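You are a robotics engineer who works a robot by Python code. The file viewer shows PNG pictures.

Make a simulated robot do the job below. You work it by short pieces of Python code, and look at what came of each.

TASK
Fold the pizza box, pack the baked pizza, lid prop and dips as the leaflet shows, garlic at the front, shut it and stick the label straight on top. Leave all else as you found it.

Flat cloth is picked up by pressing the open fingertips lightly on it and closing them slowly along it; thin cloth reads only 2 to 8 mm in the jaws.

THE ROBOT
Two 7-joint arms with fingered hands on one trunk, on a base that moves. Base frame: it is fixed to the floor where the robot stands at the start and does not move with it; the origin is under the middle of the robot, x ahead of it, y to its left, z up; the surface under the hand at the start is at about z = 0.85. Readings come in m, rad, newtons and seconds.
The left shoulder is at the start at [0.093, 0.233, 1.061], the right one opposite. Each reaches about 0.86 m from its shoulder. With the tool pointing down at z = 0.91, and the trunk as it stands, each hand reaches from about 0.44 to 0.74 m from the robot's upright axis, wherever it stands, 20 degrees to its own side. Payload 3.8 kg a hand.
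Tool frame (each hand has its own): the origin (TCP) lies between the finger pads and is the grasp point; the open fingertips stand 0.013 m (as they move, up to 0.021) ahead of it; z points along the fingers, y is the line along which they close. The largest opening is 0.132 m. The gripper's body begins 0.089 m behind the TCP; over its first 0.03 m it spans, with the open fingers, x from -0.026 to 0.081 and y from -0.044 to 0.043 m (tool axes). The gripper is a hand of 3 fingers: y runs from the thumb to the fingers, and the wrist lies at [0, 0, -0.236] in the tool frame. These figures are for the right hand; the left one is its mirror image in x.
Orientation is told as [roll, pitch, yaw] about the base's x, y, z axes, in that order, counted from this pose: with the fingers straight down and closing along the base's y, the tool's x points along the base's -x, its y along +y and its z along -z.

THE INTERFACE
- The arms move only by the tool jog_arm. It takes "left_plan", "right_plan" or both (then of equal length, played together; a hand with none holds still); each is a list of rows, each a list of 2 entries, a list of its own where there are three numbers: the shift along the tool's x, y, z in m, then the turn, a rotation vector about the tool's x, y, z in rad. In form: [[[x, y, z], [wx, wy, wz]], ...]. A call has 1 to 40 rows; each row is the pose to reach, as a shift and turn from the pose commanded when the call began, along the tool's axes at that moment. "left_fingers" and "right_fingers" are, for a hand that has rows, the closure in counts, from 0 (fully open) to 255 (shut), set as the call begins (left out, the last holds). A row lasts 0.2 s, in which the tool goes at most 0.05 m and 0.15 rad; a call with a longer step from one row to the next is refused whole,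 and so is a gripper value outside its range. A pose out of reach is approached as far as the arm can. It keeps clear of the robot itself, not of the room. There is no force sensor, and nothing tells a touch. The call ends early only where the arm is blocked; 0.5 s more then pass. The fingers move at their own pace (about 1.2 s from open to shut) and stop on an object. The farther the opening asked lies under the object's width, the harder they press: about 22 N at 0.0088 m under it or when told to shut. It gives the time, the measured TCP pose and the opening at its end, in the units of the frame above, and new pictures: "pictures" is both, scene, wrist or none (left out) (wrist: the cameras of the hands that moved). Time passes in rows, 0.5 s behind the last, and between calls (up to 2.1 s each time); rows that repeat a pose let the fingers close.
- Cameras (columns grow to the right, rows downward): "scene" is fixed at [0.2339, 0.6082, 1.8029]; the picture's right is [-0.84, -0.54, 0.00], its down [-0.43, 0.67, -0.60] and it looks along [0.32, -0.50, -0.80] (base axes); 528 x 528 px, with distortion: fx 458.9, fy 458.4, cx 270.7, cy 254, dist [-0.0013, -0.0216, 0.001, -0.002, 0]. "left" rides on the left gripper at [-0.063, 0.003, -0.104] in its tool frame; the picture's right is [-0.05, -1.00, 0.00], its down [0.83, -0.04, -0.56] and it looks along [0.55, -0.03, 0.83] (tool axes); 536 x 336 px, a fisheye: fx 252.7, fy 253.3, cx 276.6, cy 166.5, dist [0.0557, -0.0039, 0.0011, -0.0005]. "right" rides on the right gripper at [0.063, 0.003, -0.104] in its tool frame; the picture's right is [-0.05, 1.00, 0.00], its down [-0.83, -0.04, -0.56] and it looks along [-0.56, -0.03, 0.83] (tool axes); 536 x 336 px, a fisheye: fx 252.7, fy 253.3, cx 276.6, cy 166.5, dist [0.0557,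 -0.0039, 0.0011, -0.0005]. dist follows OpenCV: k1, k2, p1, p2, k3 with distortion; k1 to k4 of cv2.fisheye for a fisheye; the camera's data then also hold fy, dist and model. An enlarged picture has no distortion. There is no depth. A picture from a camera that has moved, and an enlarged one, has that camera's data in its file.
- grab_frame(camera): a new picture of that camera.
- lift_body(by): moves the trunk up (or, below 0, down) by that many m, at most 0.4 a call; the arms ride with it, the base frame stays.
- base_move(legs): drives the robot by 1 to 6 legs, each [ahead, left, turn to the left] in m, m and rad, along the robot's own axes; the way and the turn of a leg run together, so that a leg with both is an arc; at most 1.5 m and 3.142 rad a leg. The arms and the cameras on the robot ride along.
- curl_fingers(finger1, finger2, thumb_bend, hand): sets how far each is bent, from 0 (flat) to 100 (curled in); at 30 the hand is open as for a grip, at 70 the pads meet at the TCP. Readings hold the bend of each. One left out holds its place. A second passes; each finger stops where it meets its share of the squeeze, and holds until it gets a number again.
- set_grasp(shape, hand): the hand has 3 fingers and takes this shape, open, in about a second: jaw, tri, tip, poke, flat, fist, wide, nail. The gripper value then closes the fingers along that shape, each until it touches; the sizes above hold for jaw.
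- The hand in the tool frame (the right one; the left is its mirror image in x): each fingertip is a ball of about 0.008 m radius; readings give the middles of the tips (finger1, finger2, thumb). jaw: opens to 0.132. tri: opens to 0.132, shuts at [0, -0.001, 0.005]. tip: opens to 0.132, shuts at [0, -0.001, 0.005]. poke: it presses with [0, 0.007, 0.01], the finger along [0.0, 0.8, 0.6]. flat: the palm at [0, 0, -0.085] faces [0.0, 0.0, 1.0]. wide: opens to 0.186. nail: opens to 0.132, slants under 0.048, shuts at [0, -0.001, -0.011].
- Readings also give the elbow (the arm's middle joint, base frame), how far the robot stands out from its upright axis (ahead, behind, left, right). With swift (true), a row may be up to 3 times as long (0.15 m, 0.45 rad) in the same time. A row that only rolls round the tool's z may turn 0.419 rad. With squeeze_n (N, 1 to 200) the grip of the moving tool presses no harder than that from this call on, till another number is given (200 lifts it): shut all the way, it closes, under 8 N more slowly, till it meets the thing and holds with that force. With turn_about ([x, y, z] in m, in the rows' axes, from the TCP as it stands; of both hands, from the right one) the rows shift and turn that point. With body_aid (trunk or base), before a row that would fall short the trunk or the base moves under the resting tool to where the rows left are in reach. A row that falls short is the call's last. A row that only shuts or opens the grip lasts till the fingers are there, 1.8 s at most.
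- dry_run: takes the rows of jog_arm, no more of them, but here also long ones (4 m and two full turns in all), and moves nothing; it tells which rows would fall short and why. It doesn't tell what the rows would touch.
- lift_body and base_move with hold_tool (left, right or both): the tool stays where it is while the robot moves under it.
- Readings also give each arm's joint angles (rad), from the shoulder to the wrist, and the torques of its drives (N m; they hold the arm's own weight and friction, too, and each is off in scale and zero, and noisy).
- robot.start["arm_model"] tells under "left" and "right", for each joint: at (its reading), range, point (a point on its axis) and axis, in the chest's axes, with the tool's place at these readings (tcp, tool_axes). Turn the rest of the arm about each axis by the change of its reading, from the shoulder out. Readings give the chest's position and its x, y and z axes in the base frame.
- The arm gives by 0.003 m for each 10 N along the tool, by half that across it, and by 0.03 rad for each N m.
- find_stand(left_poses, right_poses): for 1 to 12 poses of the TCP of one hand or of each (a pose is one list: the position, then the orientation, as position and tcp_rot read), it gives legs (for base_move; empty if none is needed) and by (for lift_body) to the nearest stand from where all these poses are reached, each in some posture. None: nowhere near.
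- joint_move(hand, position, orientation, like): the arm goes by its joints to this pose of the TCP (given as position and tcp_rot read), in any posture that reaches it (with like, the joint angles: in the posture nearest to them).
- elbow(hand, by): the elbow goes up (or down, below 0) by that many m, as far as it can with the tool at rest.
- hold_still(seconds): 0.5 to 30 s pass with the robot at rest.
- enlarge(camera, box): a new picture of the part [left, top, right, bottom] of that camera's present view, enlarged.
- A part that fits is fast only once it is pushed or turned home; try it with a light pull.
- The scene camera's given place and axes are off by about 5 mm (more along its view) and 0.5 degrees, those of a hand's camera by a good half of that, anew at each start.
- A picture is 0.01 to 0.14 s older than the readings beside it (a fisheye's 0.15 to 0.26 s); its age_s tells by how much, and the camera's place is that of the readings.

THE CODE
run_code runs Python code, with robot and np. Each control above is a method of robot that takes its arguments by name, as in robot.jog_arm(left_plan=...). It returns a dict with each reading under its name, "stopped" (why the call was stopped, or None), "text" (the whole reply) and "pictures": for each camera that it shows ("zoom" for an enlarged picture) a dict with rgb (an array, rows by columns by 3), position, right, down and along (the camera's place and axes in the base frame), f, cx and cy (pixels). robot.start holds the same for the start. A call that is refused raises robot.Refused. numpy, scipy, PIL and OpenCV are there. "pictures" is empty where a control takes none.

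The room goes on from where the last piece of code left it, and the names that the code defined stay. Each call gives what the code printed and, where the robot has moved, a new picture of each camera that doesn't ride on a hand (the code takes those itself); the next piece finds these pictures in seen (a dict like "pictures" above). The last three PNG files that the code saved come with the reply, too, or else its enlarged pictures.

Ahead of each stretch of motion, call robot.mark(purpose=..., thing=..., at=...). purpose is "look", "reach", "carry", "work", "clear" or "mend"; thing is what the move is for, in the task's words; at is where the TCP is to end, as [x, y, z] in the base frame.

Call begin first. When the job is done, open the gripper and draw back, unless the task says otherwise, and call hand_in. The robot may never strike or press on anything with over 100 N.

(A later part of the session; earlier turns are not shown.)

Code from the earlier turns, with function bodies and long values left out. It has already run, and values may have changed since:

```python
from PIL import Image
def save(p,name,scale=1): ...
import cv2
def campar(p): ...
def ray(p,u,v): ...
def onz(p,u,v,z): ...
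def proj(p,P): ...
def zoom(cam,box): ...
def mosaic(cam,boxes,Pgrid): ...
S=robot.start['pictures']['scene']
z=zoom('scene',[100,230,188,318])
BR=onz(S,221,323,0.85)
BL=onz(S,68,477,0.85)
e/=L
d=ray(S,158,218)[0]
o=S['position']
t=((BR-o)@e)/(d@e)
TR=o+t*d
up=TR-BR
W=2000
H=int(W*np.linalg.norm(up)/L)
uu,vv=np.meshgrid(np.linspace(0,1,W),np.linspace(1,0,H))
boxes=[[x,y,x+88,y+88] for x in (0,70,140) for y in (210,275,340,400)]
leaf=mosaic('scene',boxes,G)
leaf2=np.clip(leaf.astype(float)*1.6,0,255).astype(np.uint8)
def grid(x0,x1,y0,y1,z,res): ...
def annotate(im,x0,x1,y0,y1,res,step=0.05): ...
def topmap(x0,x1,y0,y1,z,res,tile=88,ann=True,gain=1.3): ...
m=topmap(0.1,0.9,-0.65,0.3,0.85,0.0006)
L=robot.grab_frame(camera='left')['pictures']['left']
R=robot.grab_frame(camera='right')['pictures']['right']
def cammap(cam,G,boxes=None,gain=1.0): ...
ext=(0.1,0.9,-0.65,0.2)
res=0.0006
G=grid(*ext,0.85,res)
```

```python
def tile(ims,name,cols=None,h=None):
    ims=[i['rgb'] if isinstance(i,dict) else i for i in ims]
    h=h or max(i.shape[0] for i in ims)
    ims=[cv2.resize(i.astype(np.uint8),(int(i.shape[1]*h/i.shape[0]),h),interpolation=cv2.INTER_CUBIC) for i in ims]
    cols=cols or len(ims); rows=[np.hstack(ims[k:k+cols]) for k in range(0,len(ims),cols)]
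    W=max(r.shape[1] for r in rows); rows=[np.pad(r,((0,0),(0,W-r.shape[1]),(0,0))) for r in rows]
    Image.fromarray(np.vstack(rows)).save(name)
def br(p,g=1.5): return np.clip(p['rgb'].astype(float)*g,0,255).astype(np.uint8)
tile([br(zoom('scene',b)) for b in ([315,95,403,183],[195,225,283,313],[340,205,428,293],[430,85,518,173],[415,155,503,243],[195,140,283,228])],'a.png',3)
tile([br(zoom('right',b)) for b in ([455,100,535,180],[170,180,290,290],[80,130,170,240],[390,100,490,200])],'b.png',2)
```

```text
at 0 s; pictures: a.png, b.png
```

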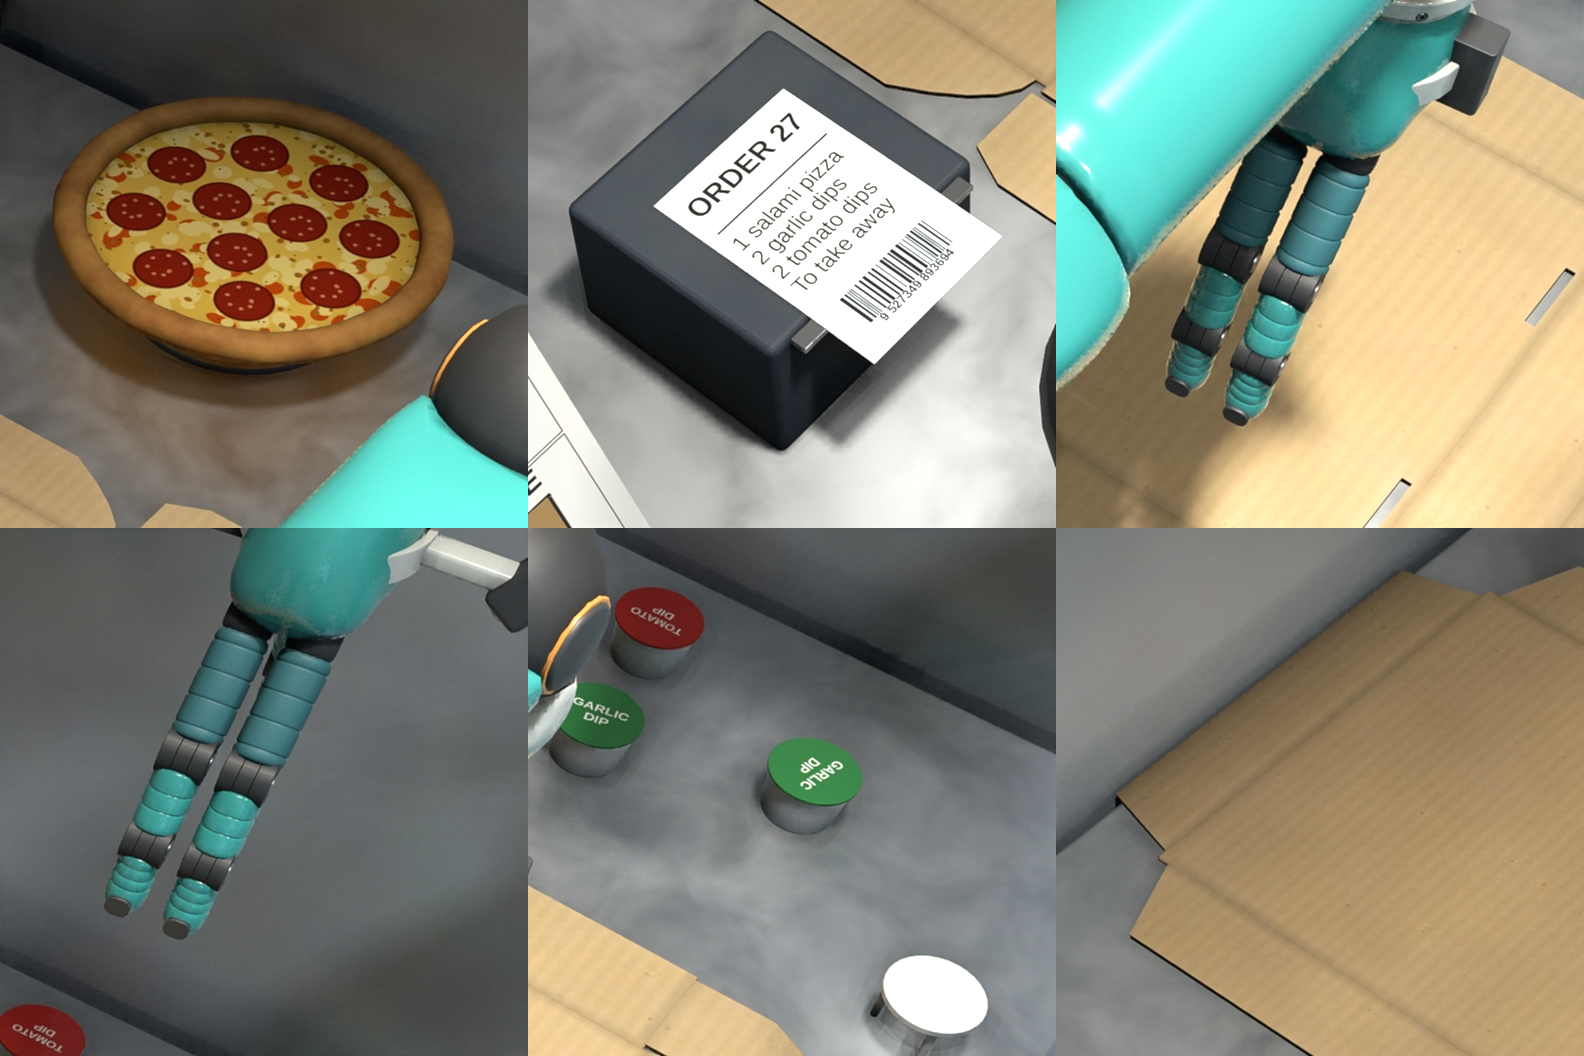

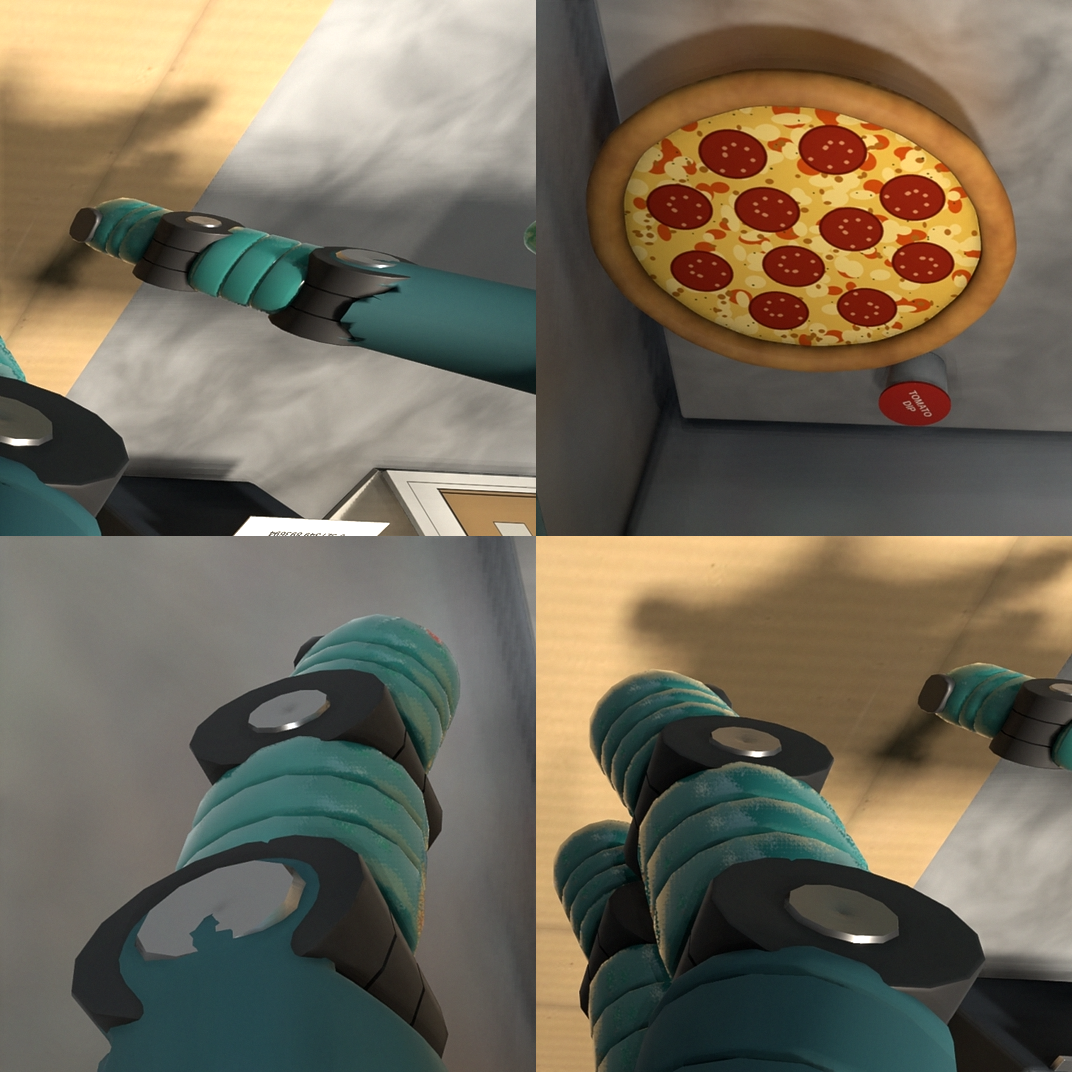

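```python
from scipy.spatial.transform import Rotation as Rot
BOX={'o':np.array([0.291,-0.126,0.0]),'a':np.radians(-6.4)}
def Rz(a): return Rot.from_euler('z',a).as_matrix()
def B(u,v=None,z=None):
    q=np.array(u if v is None else [u,v,z],float)
    return q@Rz(BOX['a']).T+BOX['o']
def toB(P): return (np.array(P,float)-BOX['o'])@Rz(BOX['a'])
def ann(im,x0,x1,y0,y1,res,step=0.05,small=0.01):
    im=annotate(im,x0,x1,y0,y1,res,step)
    return im
def bmap(cam,ext,z,res,gain=1.2,step=0.05):
    G=B(grid(*ext,z,res))
    if cam=='scene':
        t=88; uv=proj(S,G[::20,::20].reshape(-1,3))
        u0,v0=np.clip(uv.min(0)-5,0,528-t); u1,v1=np.clip(uv.max(0)+5,t,528)
        nu=max(1,int(np.ceil((u1-u0-t)/(t-10)))+1); nv=max(1,int(np.ceil((v1-v0-t)/(t-10)))+1)
        boxes=[[u,v,u+t,v+t] for u in np.linspace(u0,max(u0,u1-t),nu).astype(int) for v in np.linspace(v0,max(v0,v1-t),nv).astype(int)]
        im=cammap('scene',G,boxes,gain)
    else: im=cammap(cam,G,None,gain)
    return annotate(im,*ext,res,step)
ext=(-0.15,0.65,-0.25,0.25)
Image.fromarray(bmap('scene',ext,0.853,0.0005)).save('a.png')
Image.fromarray(bmap('left',(-0.15,0.35,-0.25,0.25),0.853,0.0005)).save('b.png')
Image.fromarray(bmap('right',ext,0.853,0.0005)).save('c.png')
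```

```text
at 0 s; pictures: a.png, b.png, c.png
```

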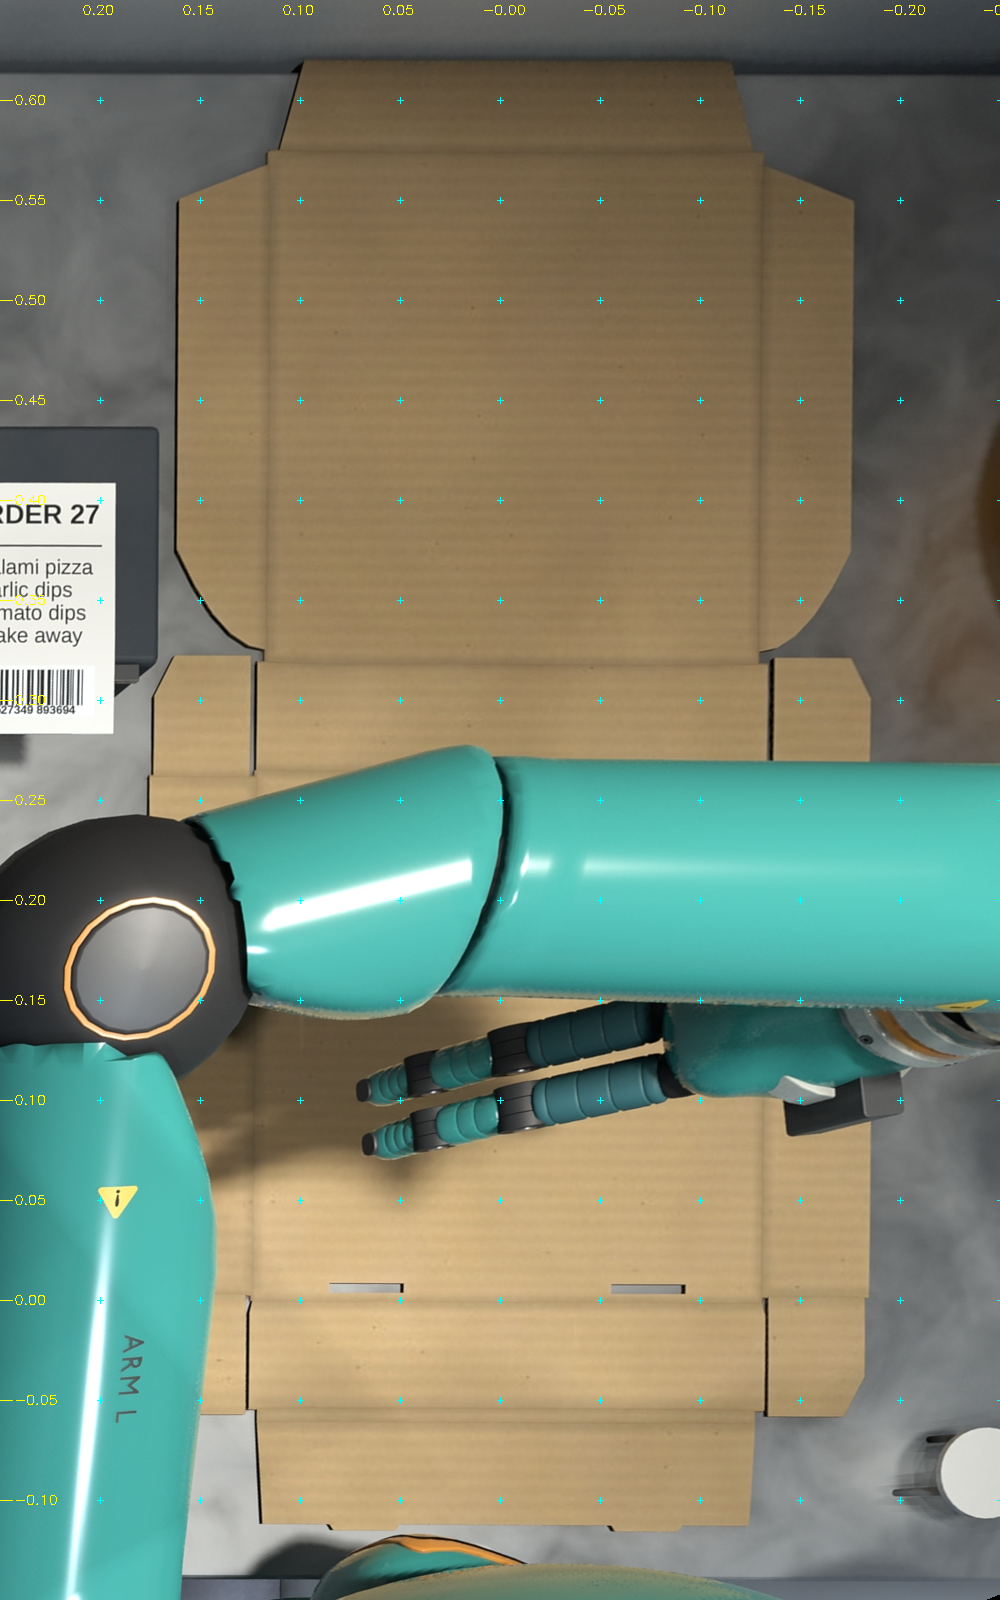

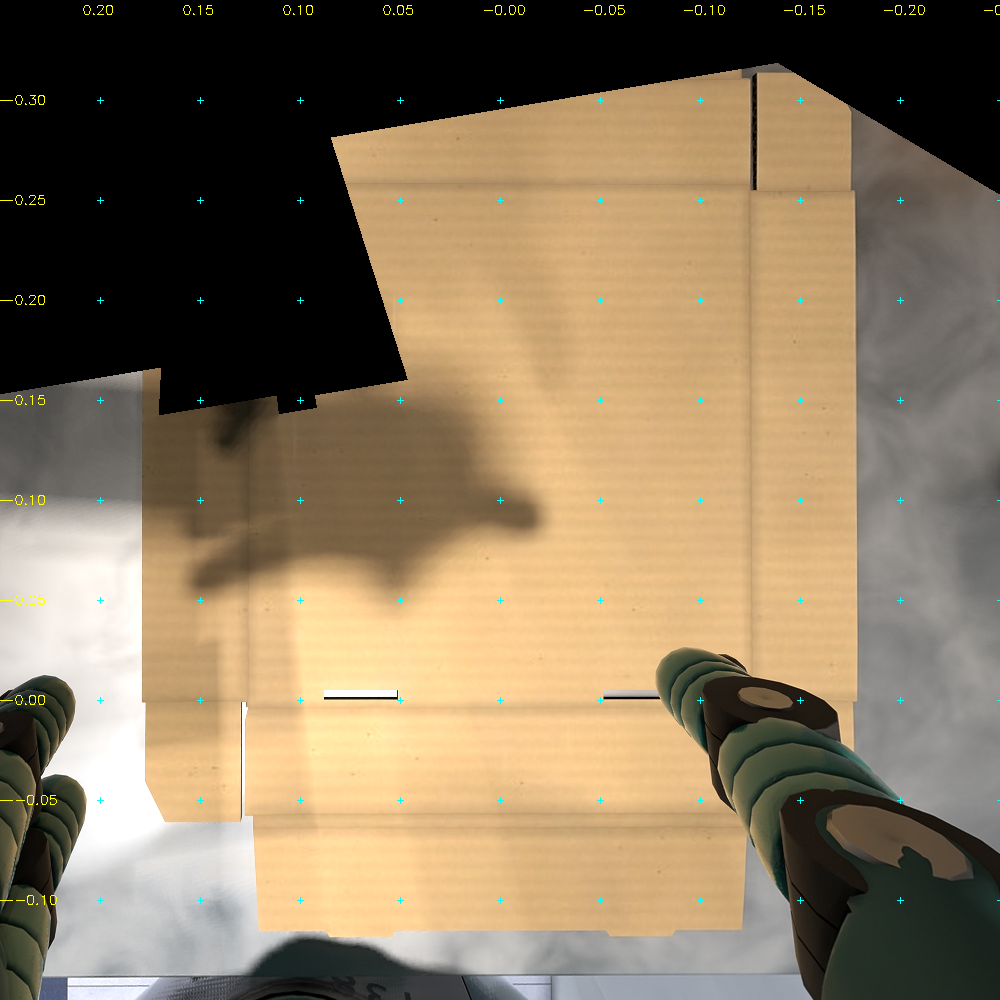

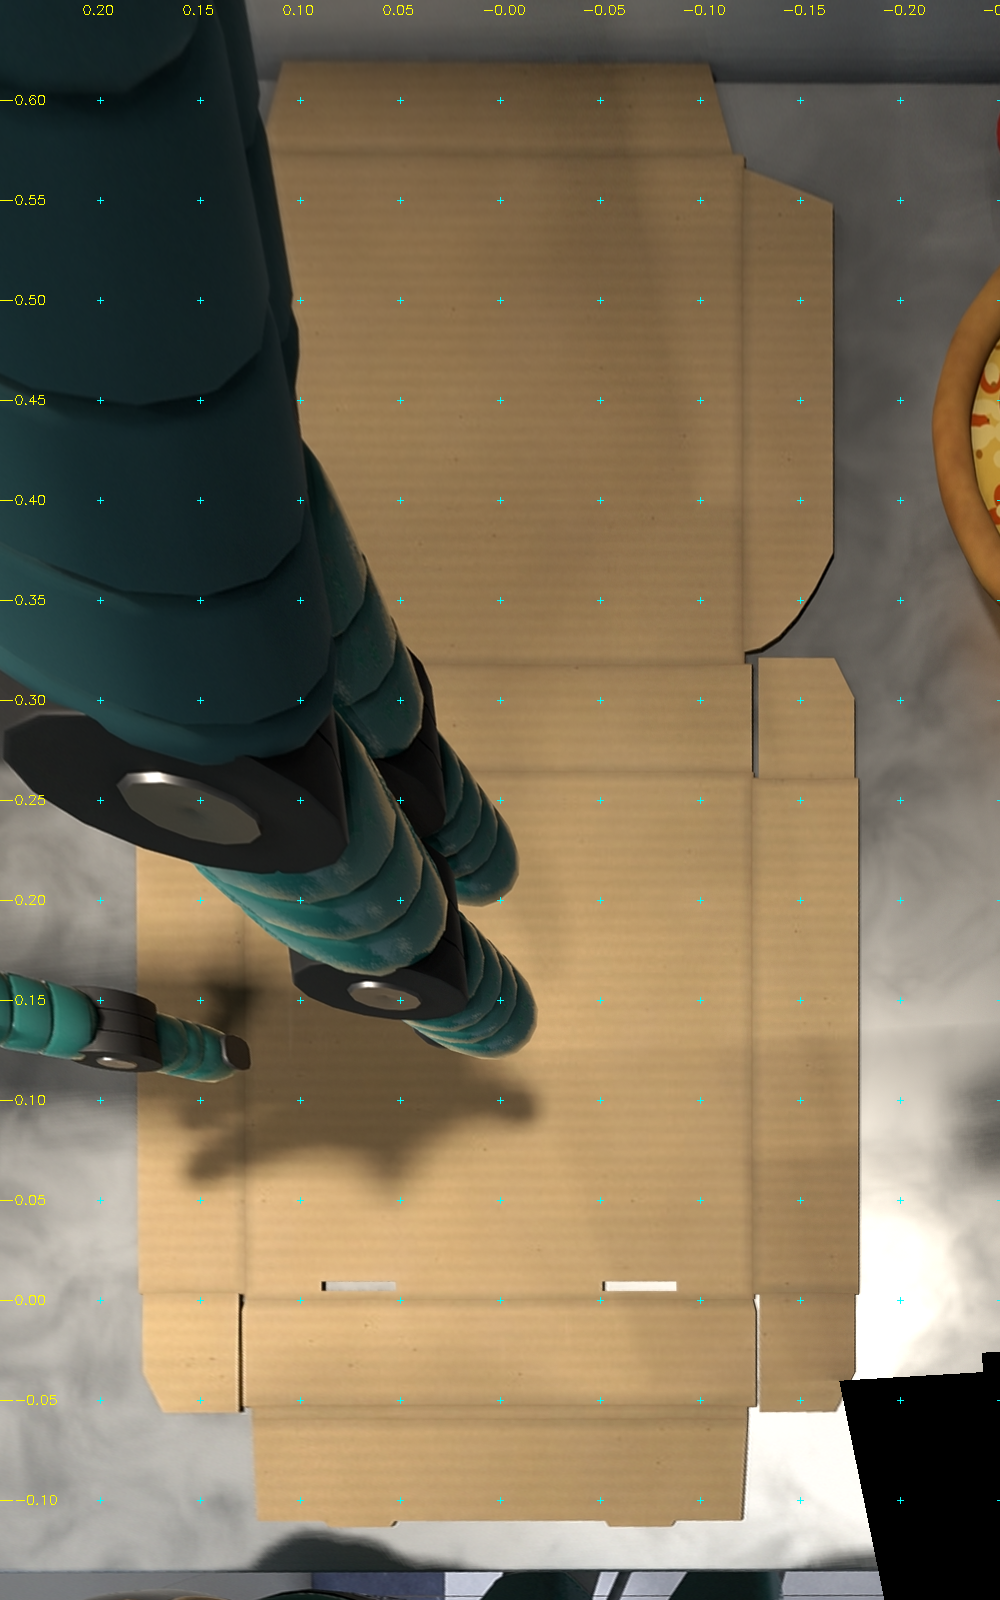

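```python
from scipy.optimize import least_squares
AM=robot.start['arm_model']; R0=np.diag([-1.,1,-1])
st=dict(robot.start)
def rpy2R(r): return Rot.from_euler('xyz',r).as_matrix()@R0
def R2rpy(R): return Rot.from_matrix(R@R0).as_euler('xyz')
def rv(w): return Rot.from_rotvec(w).as_matrix()
def rod(a,t):
    K=np.array([[0,-a[2],a[1]],[a[2],0,-a[0]],[-a[1],a[0],0]]); return np.eye(3)+np.sin(t)*K+(1-np.cos(t))*K@K
def chest(s=None):
    s=s or st; return np.array(s['chest position']),np.array(s['chest axes']).T
_AM={h:dict(at=np.array(AM[h]['at']),pt=np.array(AM[h]['point']),ax=np.array(AM[h]['axis'])/np.linalg.norm(AM[h]['axis'],axis=1,keepdims=True),tcp=np.array(AM[h]['tcp']),T=np.array(AM[h]['tool_axes']).T,rng=np.array(AM[h]['range'])) for h in('left','right')}
def fk(h,q,ch=None):
    m=_AM[h]; cp,cR=ch or chest(); R=cR.copy(); t=cp.copy(); pts=[];axs=[]
    for i in range(7):
        pts.append(R@m['pt'][i]+t); axs.append(R@m['ax'][i])
        Ri=rod(m['ax'][i],q[i]-m['at'][i]); t=t+R@(m['pt'][i]-Ri@m['pt'][i]); R=R@Ri
    return R@m['tcp']+t,R@m['T'],np.array(pts),np.array(axs)
for h in('left','right'):
    p,R,pts,ax=fk(h,st[h+'_joint angles']); print(p,R2rpy(R)); print(pts.round(3))
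print(toB([0,0,0]),toB(st['right_elbow']))
r=robot.find_stand(left_poses=[[*B(0.13,0.15,0.87),0,0,BOX['a']],[*B(-0.03,0.13,0.88),0,0,BOX['a']],[*B(0.29,0.13,0.88),0,0,BOX['a']]],right_poses=[[*B(0.13,-0.15,0.87),0,0,BOX['a']],[*B(-0.03,-0.13,0.88),0,0,BOX['a']],[*B(0.29,-0.13,0.88),0,0,BOX['a']]])
print(r['text'])
tile([br(zoom('left',[380,120,536,336]),1.8),br(zoom('scene',[400,120,528,248]),2),br(zoom('scene',[280,50,368,138]),2.5)],'a.png')
```

```text
[ 0.36778103 -0.05407225  0.99220911] [-0.00035784 -0.00024707 -0.000474  ]
[[ 0.064  0.173  1.039]
 [ 0.093  0.232  1.061]
 [ 0.185  0.242  1.088]
 [ 0.401  0.235  1.16 ]
 [ 0.409  0.14   1.189]
 [ 0.368 -0.054  1.229]
 [ 0.368 -0.054  1.174]]
[ 0.323627   -0.37162252  1.12206306] [8.85416660e-05 2.40514124e-04 5.39411836e-04]
[[ 0.064 -0.175  1.039]
 [ 0.084 -0.241  1.039]
 [ 0.063 -0.303  1.11 ]
 [ 0.042 -0.444  1.288]
 [ 0.133 -0.432  1.327]
 [ 0.324 -0.372  1.358]
 [ 0.324 -0.372  1.303]]
[-0.30323155  0.0927773   0.        ] [-0.21503718 -0.34451702  1.289     ]
legs: []
by: -0.2
at 0 s; pictures: scene, a.png
```

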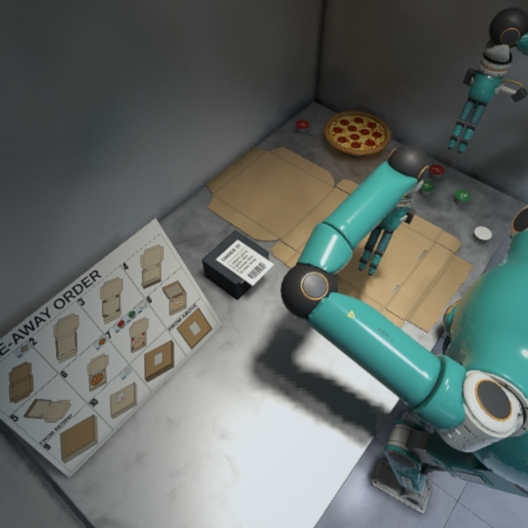

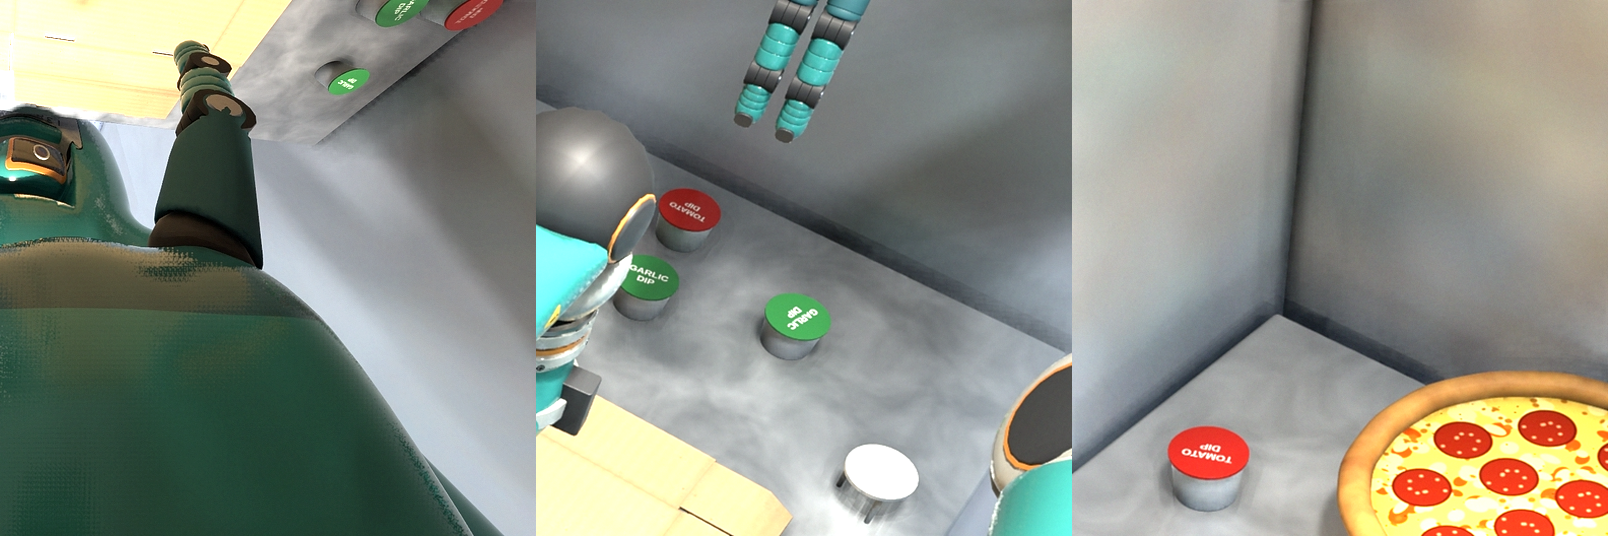

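```python
def tri(*obs):
    A=np.zeros((3,3));b=np.zeros(3)
    for p,u,v in obs:
        d=ray(p,u,v)[0]; M=np.eye(3)-np.outer(d,d); A+=M; b+=M@p['position']
    X=np.linalg.solve(A,b)
    return X,[float(np.linalg.norm(np.cross(ray(p,u,v)[0],X-p['position']))) for p,u,v in obs]
zr=zoom('right',[150,245,240,335]); zs=zoom('scene',[280,50,368,138])
tile([br(zr,2.5),br(zs,2.5)],'a.png',h=536)
def ik(h,P,R,q0,ch=None,w=0.02,qpref=None):
    m=_AM[h]; q0=np.clip(q0,m['rng'][:,0]+1e-3,m['rng'][:,1]-1e-3); qp=q0 if qpref is None else qpref
    def f(q):
        p,Rr,_,_=fk(h,q,ch)
        return np.concatenate([(p-P)*10,Rot.from_matrix(Rr@R.T).as_rotvec()*2,w*(q-qp)])
    s=least_squares(f,q0,bounds=(m['rng'][:,0],m['rng'][:,1]))
    p,Rr,pts,_=fk(h,s.x,ch)
    return s.x,np.linalg.norm(p-P),np.linalg.norm(Rot.from_matrix(Rr@R.T).as_rotvec()),pts
def vchest(u,v,a=0,s=None):
    # chest if the robot stood at box coords (u,v), heading box+a
    s=s or st; cp,cR=chest(s); x,y,hd=s['robot x, y, heading']
    Rn=Rz(BOX['a']+a-hd); return Rn@(cp-np.array([x,y,0]))+B(u,v,0),Rn@cR
def RB(roll=0,pitch=0,yaw=0):
    # orientation in box frame: yaw about vertical first, then roll about u, pitch about v (degrees)
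    return Rz(BOX['a'])@Rot.from_euler('zxy',np.radians([yaw,roll,pitch])).as_matrix()@R0
for ub in(-0.35,-0.42,-0.5):
  ch=vchest(ub,0.03)
  for h,sg in(('left',1),('right',-1)):
    for u in(-0.11,0,0.13,0.29):
        q,e,er,pts=ik(h,B(u,sg*0.13,0.87),RB(yaw=0),np.array(st[h+'_joint angles']),ch,0.005)
        print(ub,h,u,q.round(2),round(e,3),round(er,3),toB(pts[3]).round(2))
```

```text
-0.35 left -0.11 [ 1.71  0.68 -0.78  2.51 -1.28  2.01  0.65] 0.019 0.106 [0.05 0.34 0.98]
-0.35 left 0 [ 1.97  1.08 -1.15  2.36 -1.39  1.61  0.17] 0.0 0.0 [0.02 0.43 1.09]
-0.35 left 0.13 [ 1.99  1.02 -1.21  1.89 -1.46  1.63 -0.24] 0.0 0.0 [0.03 0.41 1.09]
-0.35 left 0.29 [ 2.08  0.74 -1.31  1.07 -1.5   1.63 -0.77] 0.0 0.0 [0.06 0.32 1.09]
-0.35 right -0.11 [-0.13  2.57  0.96  2.51 -0.94  1.02  3.  ] 0.018 0.104 [-0.11 -0.37  1.26]
-0.35 right 0 [-0.23  2.57  0.91  2.3  -1.07  1.03  2.86] 0.0 0.0 [-0.1  -0.38  1.25]
-0.35 right 0.13 [-0.92  2.57  1.57  1.82 -1.32  1.4   2.66] 0.006 0.037 [-0.04 -0.39  1.14]
-0.35 right 0.29 [-0.99  2.57  1.57  1.51 -1.36  1.16  2.35] 0.055 0.3 [-0.04 -0.39  1.13]
-0.42 left -0.11 [ 1.99  1.06 -1.13  2.48 -1.37  1.6   0.31] 0.0 0.0 [-0.05  0.42  1.09]
-0.42 left 0 [ 1.97  1.07 -1.18  2.12 -1.43  1.62 -0.06] 0.0 0.0 [-0.05  0.42  1.09]
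-0.42 left 0.13 [ 2.02  0.93 -1.25  1.59 -1.48  1.63 -0.46] 0.0 0.0 [-0.03  0.38  1.09]
-0.42 left 0.29 [ 2.18  0.36 -1.48  0.19 -1.39  1.61 -1.26] 0.003 0.02 [-0.01  0.19  1.08]
-0.42 right -0.11 [-0.11  2.57  0.85  2.44 -1.06  0.97  2.95] 0.0 0.0 [-0.18 -0.37  1.26]
-0.42 right 0 [-0.53  2.57  1.16  2.03 -1.15  1.2   2.75] 0.0 0.0 [-0.13 -0.38  1.2 ]
-0.42 right 0.13 [-0.95  2.57  1.57  1.66 -1.33  1.31  2.5 ] 0.025 0.142 [-0.11 -0.39  1.13]
-0.42 right 0.29 [-1.02  2.57  1.57  1.43 -1.38  1.03  2.27] 0.084 0.429 [-0.11 -0.4   1.12]
-0.5 left -0.11 [ 1.97  1.08 -1.17  2.23 -1.41  1.62  0.03] 0.0 0.0 [-0.13  0.43  1.09]
-0.5 left 0 [ 1.99  1.   -1.22  1.81 -1.46  1.63 -0.3 ] 0.0 0.0 [-0.12  0.4   1.09]
-0.5 left 0.13 [ 2.07  0.77 -1.3   1.14 -1.5   1.63 -0.73] 0.0 0.0 [-0.09  0.33  1.09]
-0.5 left 0.29 [ 2.17  0.38 -1.54  0.19 -1.35  1.4  -1.29] 0.036 0.213 [-0.09  0.2   1.08]
-0.5 right -0.11 [-0.38  2.57  1.02  2.15 -1.1   1.11  2.79] 0.0 0.0 [-0.23 -0.38  1.23]
-0.5 right 0 [-0.93  2.57  1.57  1.77 -1.32  1.37  2.61] 0.011 0.065 [-0.19 -0.39  1.14]
-0.5 right 0.13 [-0.98  2.57  1.57  1.52 -1.36  1.18  2.37] 0.051 0.281 [-0.19 -0.39  1.13]
-0.5 right 0.29 [-1.05  2.57  1.57  1.35 -1.41  0.88  2.21] 0.124 0.571 [-0.19 -0.4   1.11]
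at 0 s; pictures: a.png
```

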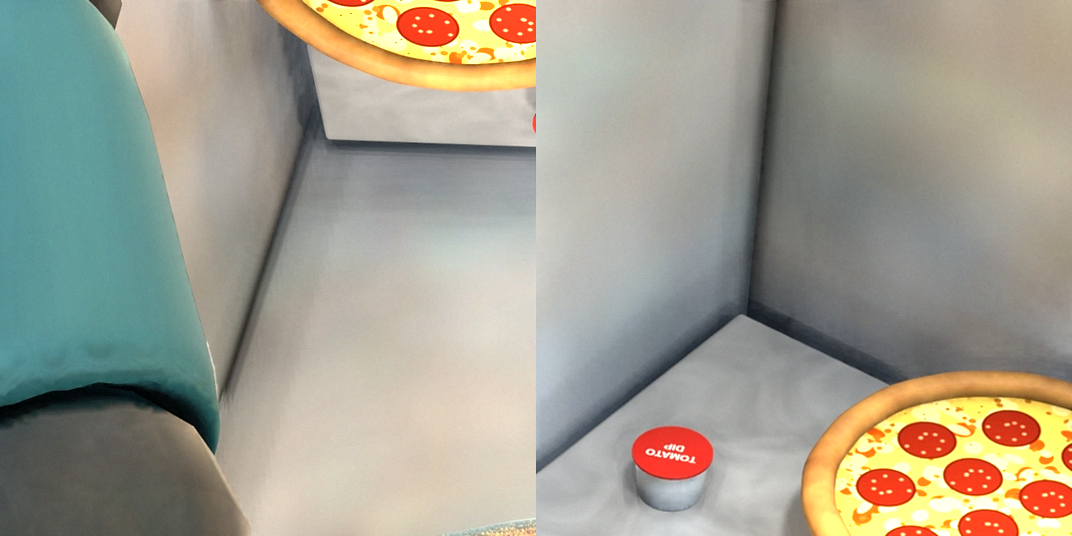

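```python
s=536/zs['rgb'].shape[0]
def bearing(p,u,v): d=ray(p,u,v)[0]; return d[:2]/np.linalg.norm(d[:2])
for (a,b),(c,d) in (((290,195),(752-536,250)),((245,335),(771-536,50))):
    d1=bearing(zr,a,b); d2=bearing(zs,c/s,d/s)
    t=np.linalg.solve(np.array([d1,-d2]).T,zs['position'][:2]-zr['position'][:2]); print(toB([*(zr['position'][:2]+t[0]*d1),0]))
X,e=tri((zr,326,139),(zs,(742-536)/s,314/s)); print('table corner',toB(X),e)
rng=np.random.default_rng(0)
ch=vchest(-0.42,0.03)
def sols(h,P,R,ch=None,n=30):
    out=[]
    for k in range(n):
        m=_AM[h]; q0=rng.uniform(m['rng'][:,0],m['rng'][:,1])
        q,e,er,pts=ik(h,P,R,q0,ch,0.002)
        if e<0.001 and er<0.01: out.append((q,pts))
    return out
for q,pts in sorted(sols('right',B(0.13,-0.13,0.87),RB(yaw=180),ch,50),key=lambda a:a[0][0]): print(q.round(2),toB(pts[3]).round(2))
```

```text
[ 0.60914365 -0.43144592  0.        ]
[ 0.6088448  -0.43215519  0.        ]
table corner [ 0.60417633 -0.41975095  0.85795849] [0.0028644837815230834, 0.002864483781523081]
[ 1.64  0.85 -0.66  1.63  1.34 -2.01  2.57] [-0.04 -0.34  0.99]
[ 1.64  0.85 -0.66  1.63  1.34 -2.01  2.57] [-0.04 -0.34  0.99]
[ 1.64  0.85 -0.66  1.63 -1.8   2.01 -0.57] [-0.04 -0.34  0.99]
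[ 1.64  0.85 -0.66  1.63 -1.8   2.01 -0.57] [-0.04 -0.34  0.99]
[ 1.64  0.85 -0.66  1.63 -1.8   2.01 -0.57] [-0.04 -0.34  0.99]
[ 1.64  0.85 -0.66  1.63 -1.8   2.01 -0.57] [-0.04 -0.34  0.99]
[ 1.79  0.98 -0.93  1.64  1.52 -1.82  2.6 ] [-0.04 -0.36  1.04]
[ 1.8   0.99 -0.96  1.64 -1.61  1.8  -0.54] [-0.04 -0.36  1.04]
[ 1.95  1.05 -1.19  1.64  1.65 -1.66  2.6 ] [-0.05 -0.37  1.08]
[ 1.99  1.06 -1.25  1.64 -1.47  1.62 -0.54] [-0.05 -0.37  1.09]
[ 2.11  1.09 -1.43  1.64 -1.38  1.52 -0.56] [-0.05 -0.37  1.12]
[ 2.18  1.09 -1.55  1.64  1.81 -1.46  2.57] [-0.05 -0.36  1.13]
[ 2.2   1.09 -1.57  1.64  1.82 -1.44  2.57] [-0.05 -0.36  1.14]
[ 2.23  1.09 -1.61  1.64 -1.3   1.42 -0.58] [-0.06 -0.36  1.14]
[ 2.26  1.09 -1.65  1.64 -1.28  1.4  -0.59] [-0.06 -0.36  1.15]
[ 2.33  1.08 -1.76  1.64  1.91 -1.34  2.54] [-0.06 -0.35  1.16]
[ 2.34  1.08 -1.77  1.64 -1.22  1.33 -0.61] [-0.06 -0.35  1.17]
[ 2.39  1.07 -1.85  1.64 -1.19  1.29 -0.62] [-0.06 -0.35  1.18]
[ 2.54  1.02 -2.08  1.64  2.08 -1.17  2.45] [-0.07 -0.33  1.21]
[ 2.54 -0.4   2.09  1.64 -1.72 -1.53  0.88] [-0.12  0.04  1.11]
[ 2.63  0.97 -2.23  1.63 -0.95  1.09 -0.75] [-0.07 -0.31  1.23]
[ 2.76  0.85 -2.48  1.63  2.42 -0.95  2.25] [-0.08 -0.28  1.26]
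at 0 s; pictures: none, as the robot has not moved
```

```python
qr=np.array(st['right_joint angles'])
for (ub,vb,a) in ((-0.40,0.21,0),(-0.40,0.16,0.115),(-0.40,0.20,0.115)):
    ch=vchest(ub,vb,a)
    q,e,er,pts=ik('right',B(0.13,-0.03,0.97),RB(yaw=90),np.array([2.1,0.9,-1.2,1.6,-1.3,1.6,1.0]),ch,0.005)
    print(ub,vb,a,q.round(2),e,toB(pts[3]).round(3))
    for t in np.linspace(0,1,9):
        p,R,pts,_=fk('right',qr+(q-qr)*t,ch); print('   ',toB(p).round(2),toB(pts[3]).round(2),toB(pts[5]).round(2))
    for nm,h,P,Rr in (('Lscoop','left',B(0.13,0.17,0.86),RB(roll=-15)),('Lhold','left',B(0.13,0.03,0.865),RB(yaw=-90)),('Rscoop','right',B(0.13,-0.17,0.86),RB(yaw=180,roll=15)),('Rear','right',B(0.29,-0.13,0.88),RB(yaw=180)),('Lear','left',B(0.29,0.13,0.88),RB()),('Lfront','left',B(-0.11,0.0,0.86),RB(yaw=90))):
        q,e,er,pts=ik(h,P,Rr,np.array([2.1,0.9,-1.2,1.6,-1.3,1.6,0.0]),ch,0.005); print(nm,q.round(2),round(e,3),toB(pts[3]).round(2))
```

```text
-0.4 0.21 0 [ 2.12  1.29 -1.2   1.66 -1.32  1.78  0.89] 3.432257435910296e-07 [-0.074 -0.237  1.136]
    [-0.08 -0.16  1.12] [-0.36 -0.24  1.29] [-0.08 -0.16  1.36]
    [-0.06 -0.19  1.1 ] [-0.35 -0.28  1.25] [-0.07 -0.21  1.34]
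    [-0.04 -0.21  1.07] [-0.33 -0.31  1.21] [-0.05 -0.25  1.31]
    [-0.01 -0.2   1.04] [-0.29 -0.33  1.18] [-0.02 -0.26  1.27]
    [ 0.02 -0.19  1.02] [-0.25 -0.33  1.15] [ 0.02 -0.25  1.25]
    [ 0.05 -0.16  0.99] [-0.21 -0.33  1.13] [ 0.06 -0.22  1.22]
    [ 0.08 -0.12  0.98] [-0.16 -0.31  1.12] [ 0.09 -0.17  1.21]
    [ 0.11 -0.08  0.97] [-0.11 -0.28  1.12] [ 0.12 -0.1   1.2 ]
    [ 0.13 -0.03  0.97] [-0.07 -0.24  1.14] [ 0.13 -0.03  1.21]
Lscoop [ 2.01  0.73 -1.23  1.55 -1.46  1.39 -0.31] 0.0 [0.01 0.51 1.07]
Lhold [ 2.26  0.08 -1.33  0.73 -1.47  1.61 -2.01] 0.0 [-0.02  0.29  1.09]
Rscoop [ 1.73  1.61 -1.2   1.55 -1.16  1.43 -1.23] 0.0 [-0.16 -0.31  1.1 ]
Rear [ 2.05  0.92 -1.35  0.62 -1.49  1.65 -1.42] 0.0 [-0.01 -0.15  1.09]
Lear [ 2.27  0.1  -1.58  0.19 -1.27  1.5  -1.  ] 0.021 [-0.02  0.29  1.09]
Lfront [ 2.4   0.12 -1.41  1.56 -1.33  1.42  1.94] 0.0 [-0.03  0.29  1.13]
-0.4 0.16 0.115 [ 2.11  1.37 -1.19  1.77 -1.28  1.77  1.04] 5.06213857374968e-07 [-0.041 -0.266  1.139]
    [-0.04 -0.17  1.12] [-0.31 -0.28  1.29] [-0.04 -0.17  1.36]
    [-0.02 -0.2   1.1 ] [-0.3  -0.32  1.25] [-0.02 -0.22  1.34]
    [-0.   -0.21  1.07] [-0.27 -0.34  1.22] [-0.   -0.25  1.31]
    [ 0.02 -0.2   1.04] [-0.24 -0.36  1.18] [ 0.02 -0.25  1.28]
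    [ 0.05 -0.19  1.02] [-0.2  -0.36  1.15] [ 0.06 -0.24  1.25]
    [ 0.07 -0.16  1.  ] [-0.16 -0.35  1.14] [ 0.09 -0.21  1.23]
    [ 0.1  -0.12  0.98] [-0.12 -0.33  1.13] [ 0.11 -0.16  1.21]
    [ 0.11 -0.07  0.97] [-0.07 -0.3   1.13] [ 0.13 -0.1   1.21]
    [ 0.13 -0.03  0.97] [-0.04 -0.27  1.14] [ 0.13 -0.03  1.21]
Lscoop [ 2.02  0.69 -1.22  1.5  -1.44  1.41 -0.44] 0.0 [-0.02  0.49  1.07]
Lhold [ 2.26  0.08 -1.32  0.8  -1.47  1.6  -2.05] 0.0 [-0.03  0.28  1.09]
Rscoop [ 1.78  1.77 -1.32  1.74 -1.12  1.32 -1.11] 0.0 [-0.14 -0.35  1.12]
Rear [ 1.99  1.14 -1.32  0.96 -1.47  1.64 -1.18] 0.0 [ 0.   -0.21  1.09]
Lear [ 2.28  0.06 -1.58  0.19 -1.26  1.48 -1.07] 0.024 [-0.04  0.27  1.09]
Lfront [ 2.4   0.15 -1.4   1.68 -1.34  1.41  1.91] 0.0 [-0.04  0.29  1.14]
-0.4 0.2 0.115 [ 2.08  1.46 -1.19  1.78 -1.28  1.77  0.95] 5.751994198743457e-07 [-0.062 -0.249  1.138]
    [-0.04 -0.13  1.12] [-0.31 -0.24  1.29] [-0.04 -0.13  1.36]
    [-0.02 -0.16  1.1 ] [-0.3  -0.27  1.25] [-0.03 -0.18  1.34]
    [-0.   -0.17  1.08] [-0.28 -0.3   1.22] [-0.01 -0.21  1.31]
    [ 0.02 -0.17  1.05] [-0.25 -0.32  1.19] [ 0.02 -0.22  1.28]
    [ 0.04 -0.16  1.02] [-0.22 -0.32  1.16] [ 0.05 -0.21  1.25]
    [ 0.07 -0.14  1.  ] [-0.18 -0.32  1.14] [ 0.08 -0.18  1.23]
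    [ 0.09 -0.1   0.98] [-0.14 -0.3   1.13] [ 0.1  -0.14  1.22]
    [ 0.11 -0.07  0.97] [-0.1  -0.28  1.13] [ 0.12 -0.09  1.21]
    [ 0.13 -0.03  0.97] [-0.06 -0.25  1.14] [ 0.13 -0.03  1.21]
Lscoop [ 2.05  0.59 -1.24  1.42 -1.45  1.4  -0.41] 0.0 [-0.01  0.49  1.07]
Lhold [ 2.33 -0.15 -1.33  0.4  -1.45  1.61 -2.21] 0.0 [-0.07  0.25  1.09]
Rscoop [ 1.78  1.81 -1.36  1.67 -1.09  1.34 -1.23] 0.0 [-0.15 -0.32  1.12]
Rear [ 1.97  1.18 -1.32  0.91 -1.47  1.64 -1.28] 0.0 [-0.   -0.19  1.09]
Lear [ 2.3   0.01 -1.59  0.19 -1.24  1.43 -1.02] 0.031 [-0.04  0.3   1.09]
Lfront [ 2.43  0.03 -1.39  1.5  -1.32  1.42  1.86] 0.0 [-0.05  0.29  1.13]
at 0 s; pictures: none, as the robot has not moved
```

```python
cmd={}
def upd(r,sync=()):
    global st
    for k,v in r.items():
        if k not in('pictures','text'): st[k]=v
    for h in sync: cmd[h]=pose(h)
    if r.get('stopped'): print('STOPPED',r['stopped'])
    return r
def pose(h): return np.array(st[h+'_position']),rpy2R(st[h+'_tcp_rot'])
def tips(h):
    P,R=pose(h); return toB(P+np.array(st[h+'_fingertips'])@R.T)
def show(hs=('left','right')):
    for h in hs:
        P,R=pose(h); e=P-cmd[h][0]; er=Rot.from_matrix(R@cmd[h][1].T).as_rotvec()
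        print(h,'tcp',toB(P).round(4),'err mm',(e@Rz(BOX['a'])*1000).round(1),'rot',er.round(3),'w',st[h+'_gripper_width'],'elb',toB(st[h+'_elbow']).round(2),'q',np.round(st[h+'_joint angles'],2))
        print('   tips',tips(h).round(4).tolist(),'tool',np.round(st[h+'_fingertips'],4).tolist(),'bend',st[h+'_bend'])
def base_to(u,v,a=None,**kw):
    x,y,hd=st['robot x, y, heading']; d=Rz(-hd)@(B(u,v,0)-np.array([x,y,0])); th=0 if a is None else BOX['a']+a-hd
    if abs(th)>1e-3: # arc compensation
        k=(th/2)/np.sin(th/2); d=k*(Rz(-th/2)@d)
    r=upd(robot.base_move(legs=[[float(d[0]),float(d[1]),float(th)]],**kw),('left','right'))
    x,y,hd=st['robot x, y, heading']; print('base',toB([x,y,0]).round(3),round(hd-BOX['a'],3)); return r
def mark(p,t,at): robot.mark(purpose=p,thing=t,at=[round(float(x),4) for x in at])
upd(robot.start,('left','right'))
mark('reach','pizza box',B(0.09,0.05,0.98))
r=base_to(-0.39,0.20)
show()
```

```text
base [-0.388  0.199  0.   ] 0.107
left tcp [-0.0147  0.1885  0.9922] err mm [0. 0. 0.] rot [0. 0. 0.] w 0.1318 elb [-0.01  0.48  1.16] q [ 2.32  0.61 -1.1   1.81 -1.22  1.77  0.21]
   tips [[-0.0108, 0.2636, 0.9875], [-0.0342, 0.261, 0.9868], [-0.0069, 0.1137, 0.9881]] tool [[-0.012, 0.0742, 0.0046], [0.0115, 0.0742, 0.0053], [0.0004, -0.0752, 0.0042]] bend [30.0, 30.0, 30.0]
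right tcp [-0.0251 -0.1328  1.1227] err mm [0. 0. 0.] rot [0. 0. 0.] w 0.1318 elb [-0.3  -0.23  1.29] q [ 1.03  2.56 -0.17  1.85 -0.6   1.73  1.88]
   tips [[-0.0456, -0.0601, 1.1184], [-0.0211, -0.0581, 1.1179], [-0.0176, -0.2077, 1.1189]] tool [[0.0126, 0.0745, 0.0046], [-0.012, 0.0738, 0.0051], [0.0006, -0.0753, 0.0035]] bend [30.0, 30.0, 30.0]
at 2 s; pictures: scene
```

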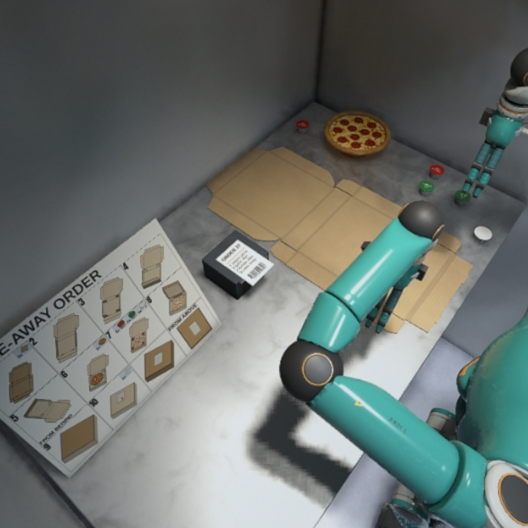

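```python
m1=bmap('right',(-0.15,0.65,-0.45,0.25),0.853,0.0006)
Image.fromarray(m1).save('a.png')
P=B(0.10,0.04,0.98); Rr=RB(yaw=90)
q,e,er,pts=ik('right',P,Rr,np.array([2.1,1.2,-1.2,1.7,-1.3,1.7,1.0]),None,0.005); print(q,toB(pts[3]))
r=upd(robot.joint_move(hand='right',position=P.tolist(),orientation=R2rpy(Rr).tolist(),like=q.tolist()),('right',))
r=upd(robot.set_grasp(shape='nail',hand='left'))
show(); print(r['text'])
```

```text
[ 2.15384898  1.36068293 -1.17483635  1.91387702 -1.21987661  1.7696344
  1.20423413] [-0.02976132 -0.22055549  1.14760584]
left tcp [-0.0162  0.1893  0.9914] err mm [-1.5  0.7 -0.8] rot [ 0.001 -0.    -0.001] w 0.1318 elb [-0.02  0.48  1.16] q [ 2.32  0.61 -1.1   1.81 -1.22  1.77  0.21]
   tips [[-0.0122, 0.2643, 0.9868], [-0.0356, 0.2618, 0.9861], [-0.0085, 0.1145, 0.9872]] tool [[-0.012, 0.0742, 0.0046], [0.0115, 0.0742, 0.0053], [0.0004, -0.0752, 0.0042]] bend [30.0, 30.0, 30.0]
right tcp [0.0999 0.0392 0.9805] err mm [-0.1  0.1  0. ] rot [ 0.    -0.    -0.002] w 0.1318 elb [-0.03 -0.22  1.14] q [ 2.1   1.35 -1.11  1.91 -1.24  1.8   1.21]
   tips [[0.0253, 0.0267, 0.9759], [0.0261, 0.0513, 0.9755], [0.1752, 0.0385, 0.9769]] tool [[0.0126, 0.0745, 0.0046], [-0.012, 0.0738, 0.0051], [0.0006, -0.0753, 0.0035]] bend [30.0, 30.0, 30.0]
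time: 5.7
left_position: [0.296, 0.0639, 0.9914]
left_tcp_rot: [0.0, 0.0, -0.004]
left_gripper_width: 0.1318
left_shape: nail
left_bend: [30.0, 30.0, 30.0]
left_fingertips: [[-0.012, 0.0742, 0.0046], [0.0115, 0.0742, 0.0053], [0.0004, -0.0752, 0.0042]]
left_joint angles: [2.32, 0.609, -1.098, 1.808, -1.22, 1.766, 0.209]
left_joint torques: [14.21, 4.94, 6.47, -1.61, 0.15, 0.08, 0.14]
left_elbow: [0.3289, 0.353, 1.1611]
right_position: [0.3946, -0.0982, 0.9805]
right_tcp_rot: [0.001, -0.003, 1.458]
right_gripper_width: 0.1318
right_shape: jaw
right_bend: [30.0, 30.0, 30.0]
right_fingertips: [[0.0126, 0.0745, 0.0046], [-0.012, 0.0738, 0.0051], [0.0006, -0.0753, 0.0035]]
right_joint angles: [2.1, 1.351, -1.107, 1.909, -1.236, 1.798, 1.21]
right_joint torques: [9.81, 5.01, 8.18, -0.83, -0.05, 0.05, 0.01]
right_elbow: [0.2378, -0.3392, 1.1401]
trunk travel left (down, up): [-0.35, 0.132]
robot x, y, heading: [-0.073, 0.1158, -0.005]
stands out: [0.554, 0.28, 0.31, 0.524]
chest position: [-0.0261, 0.1176, 1.0494]
chest axes: [[0.8747, -0.003, -0.4847], [0.0035, 1.0, 0.0], [0.4847, -0.0017, 0.8747]]
at 6 s; pictures: scene, a.png
```

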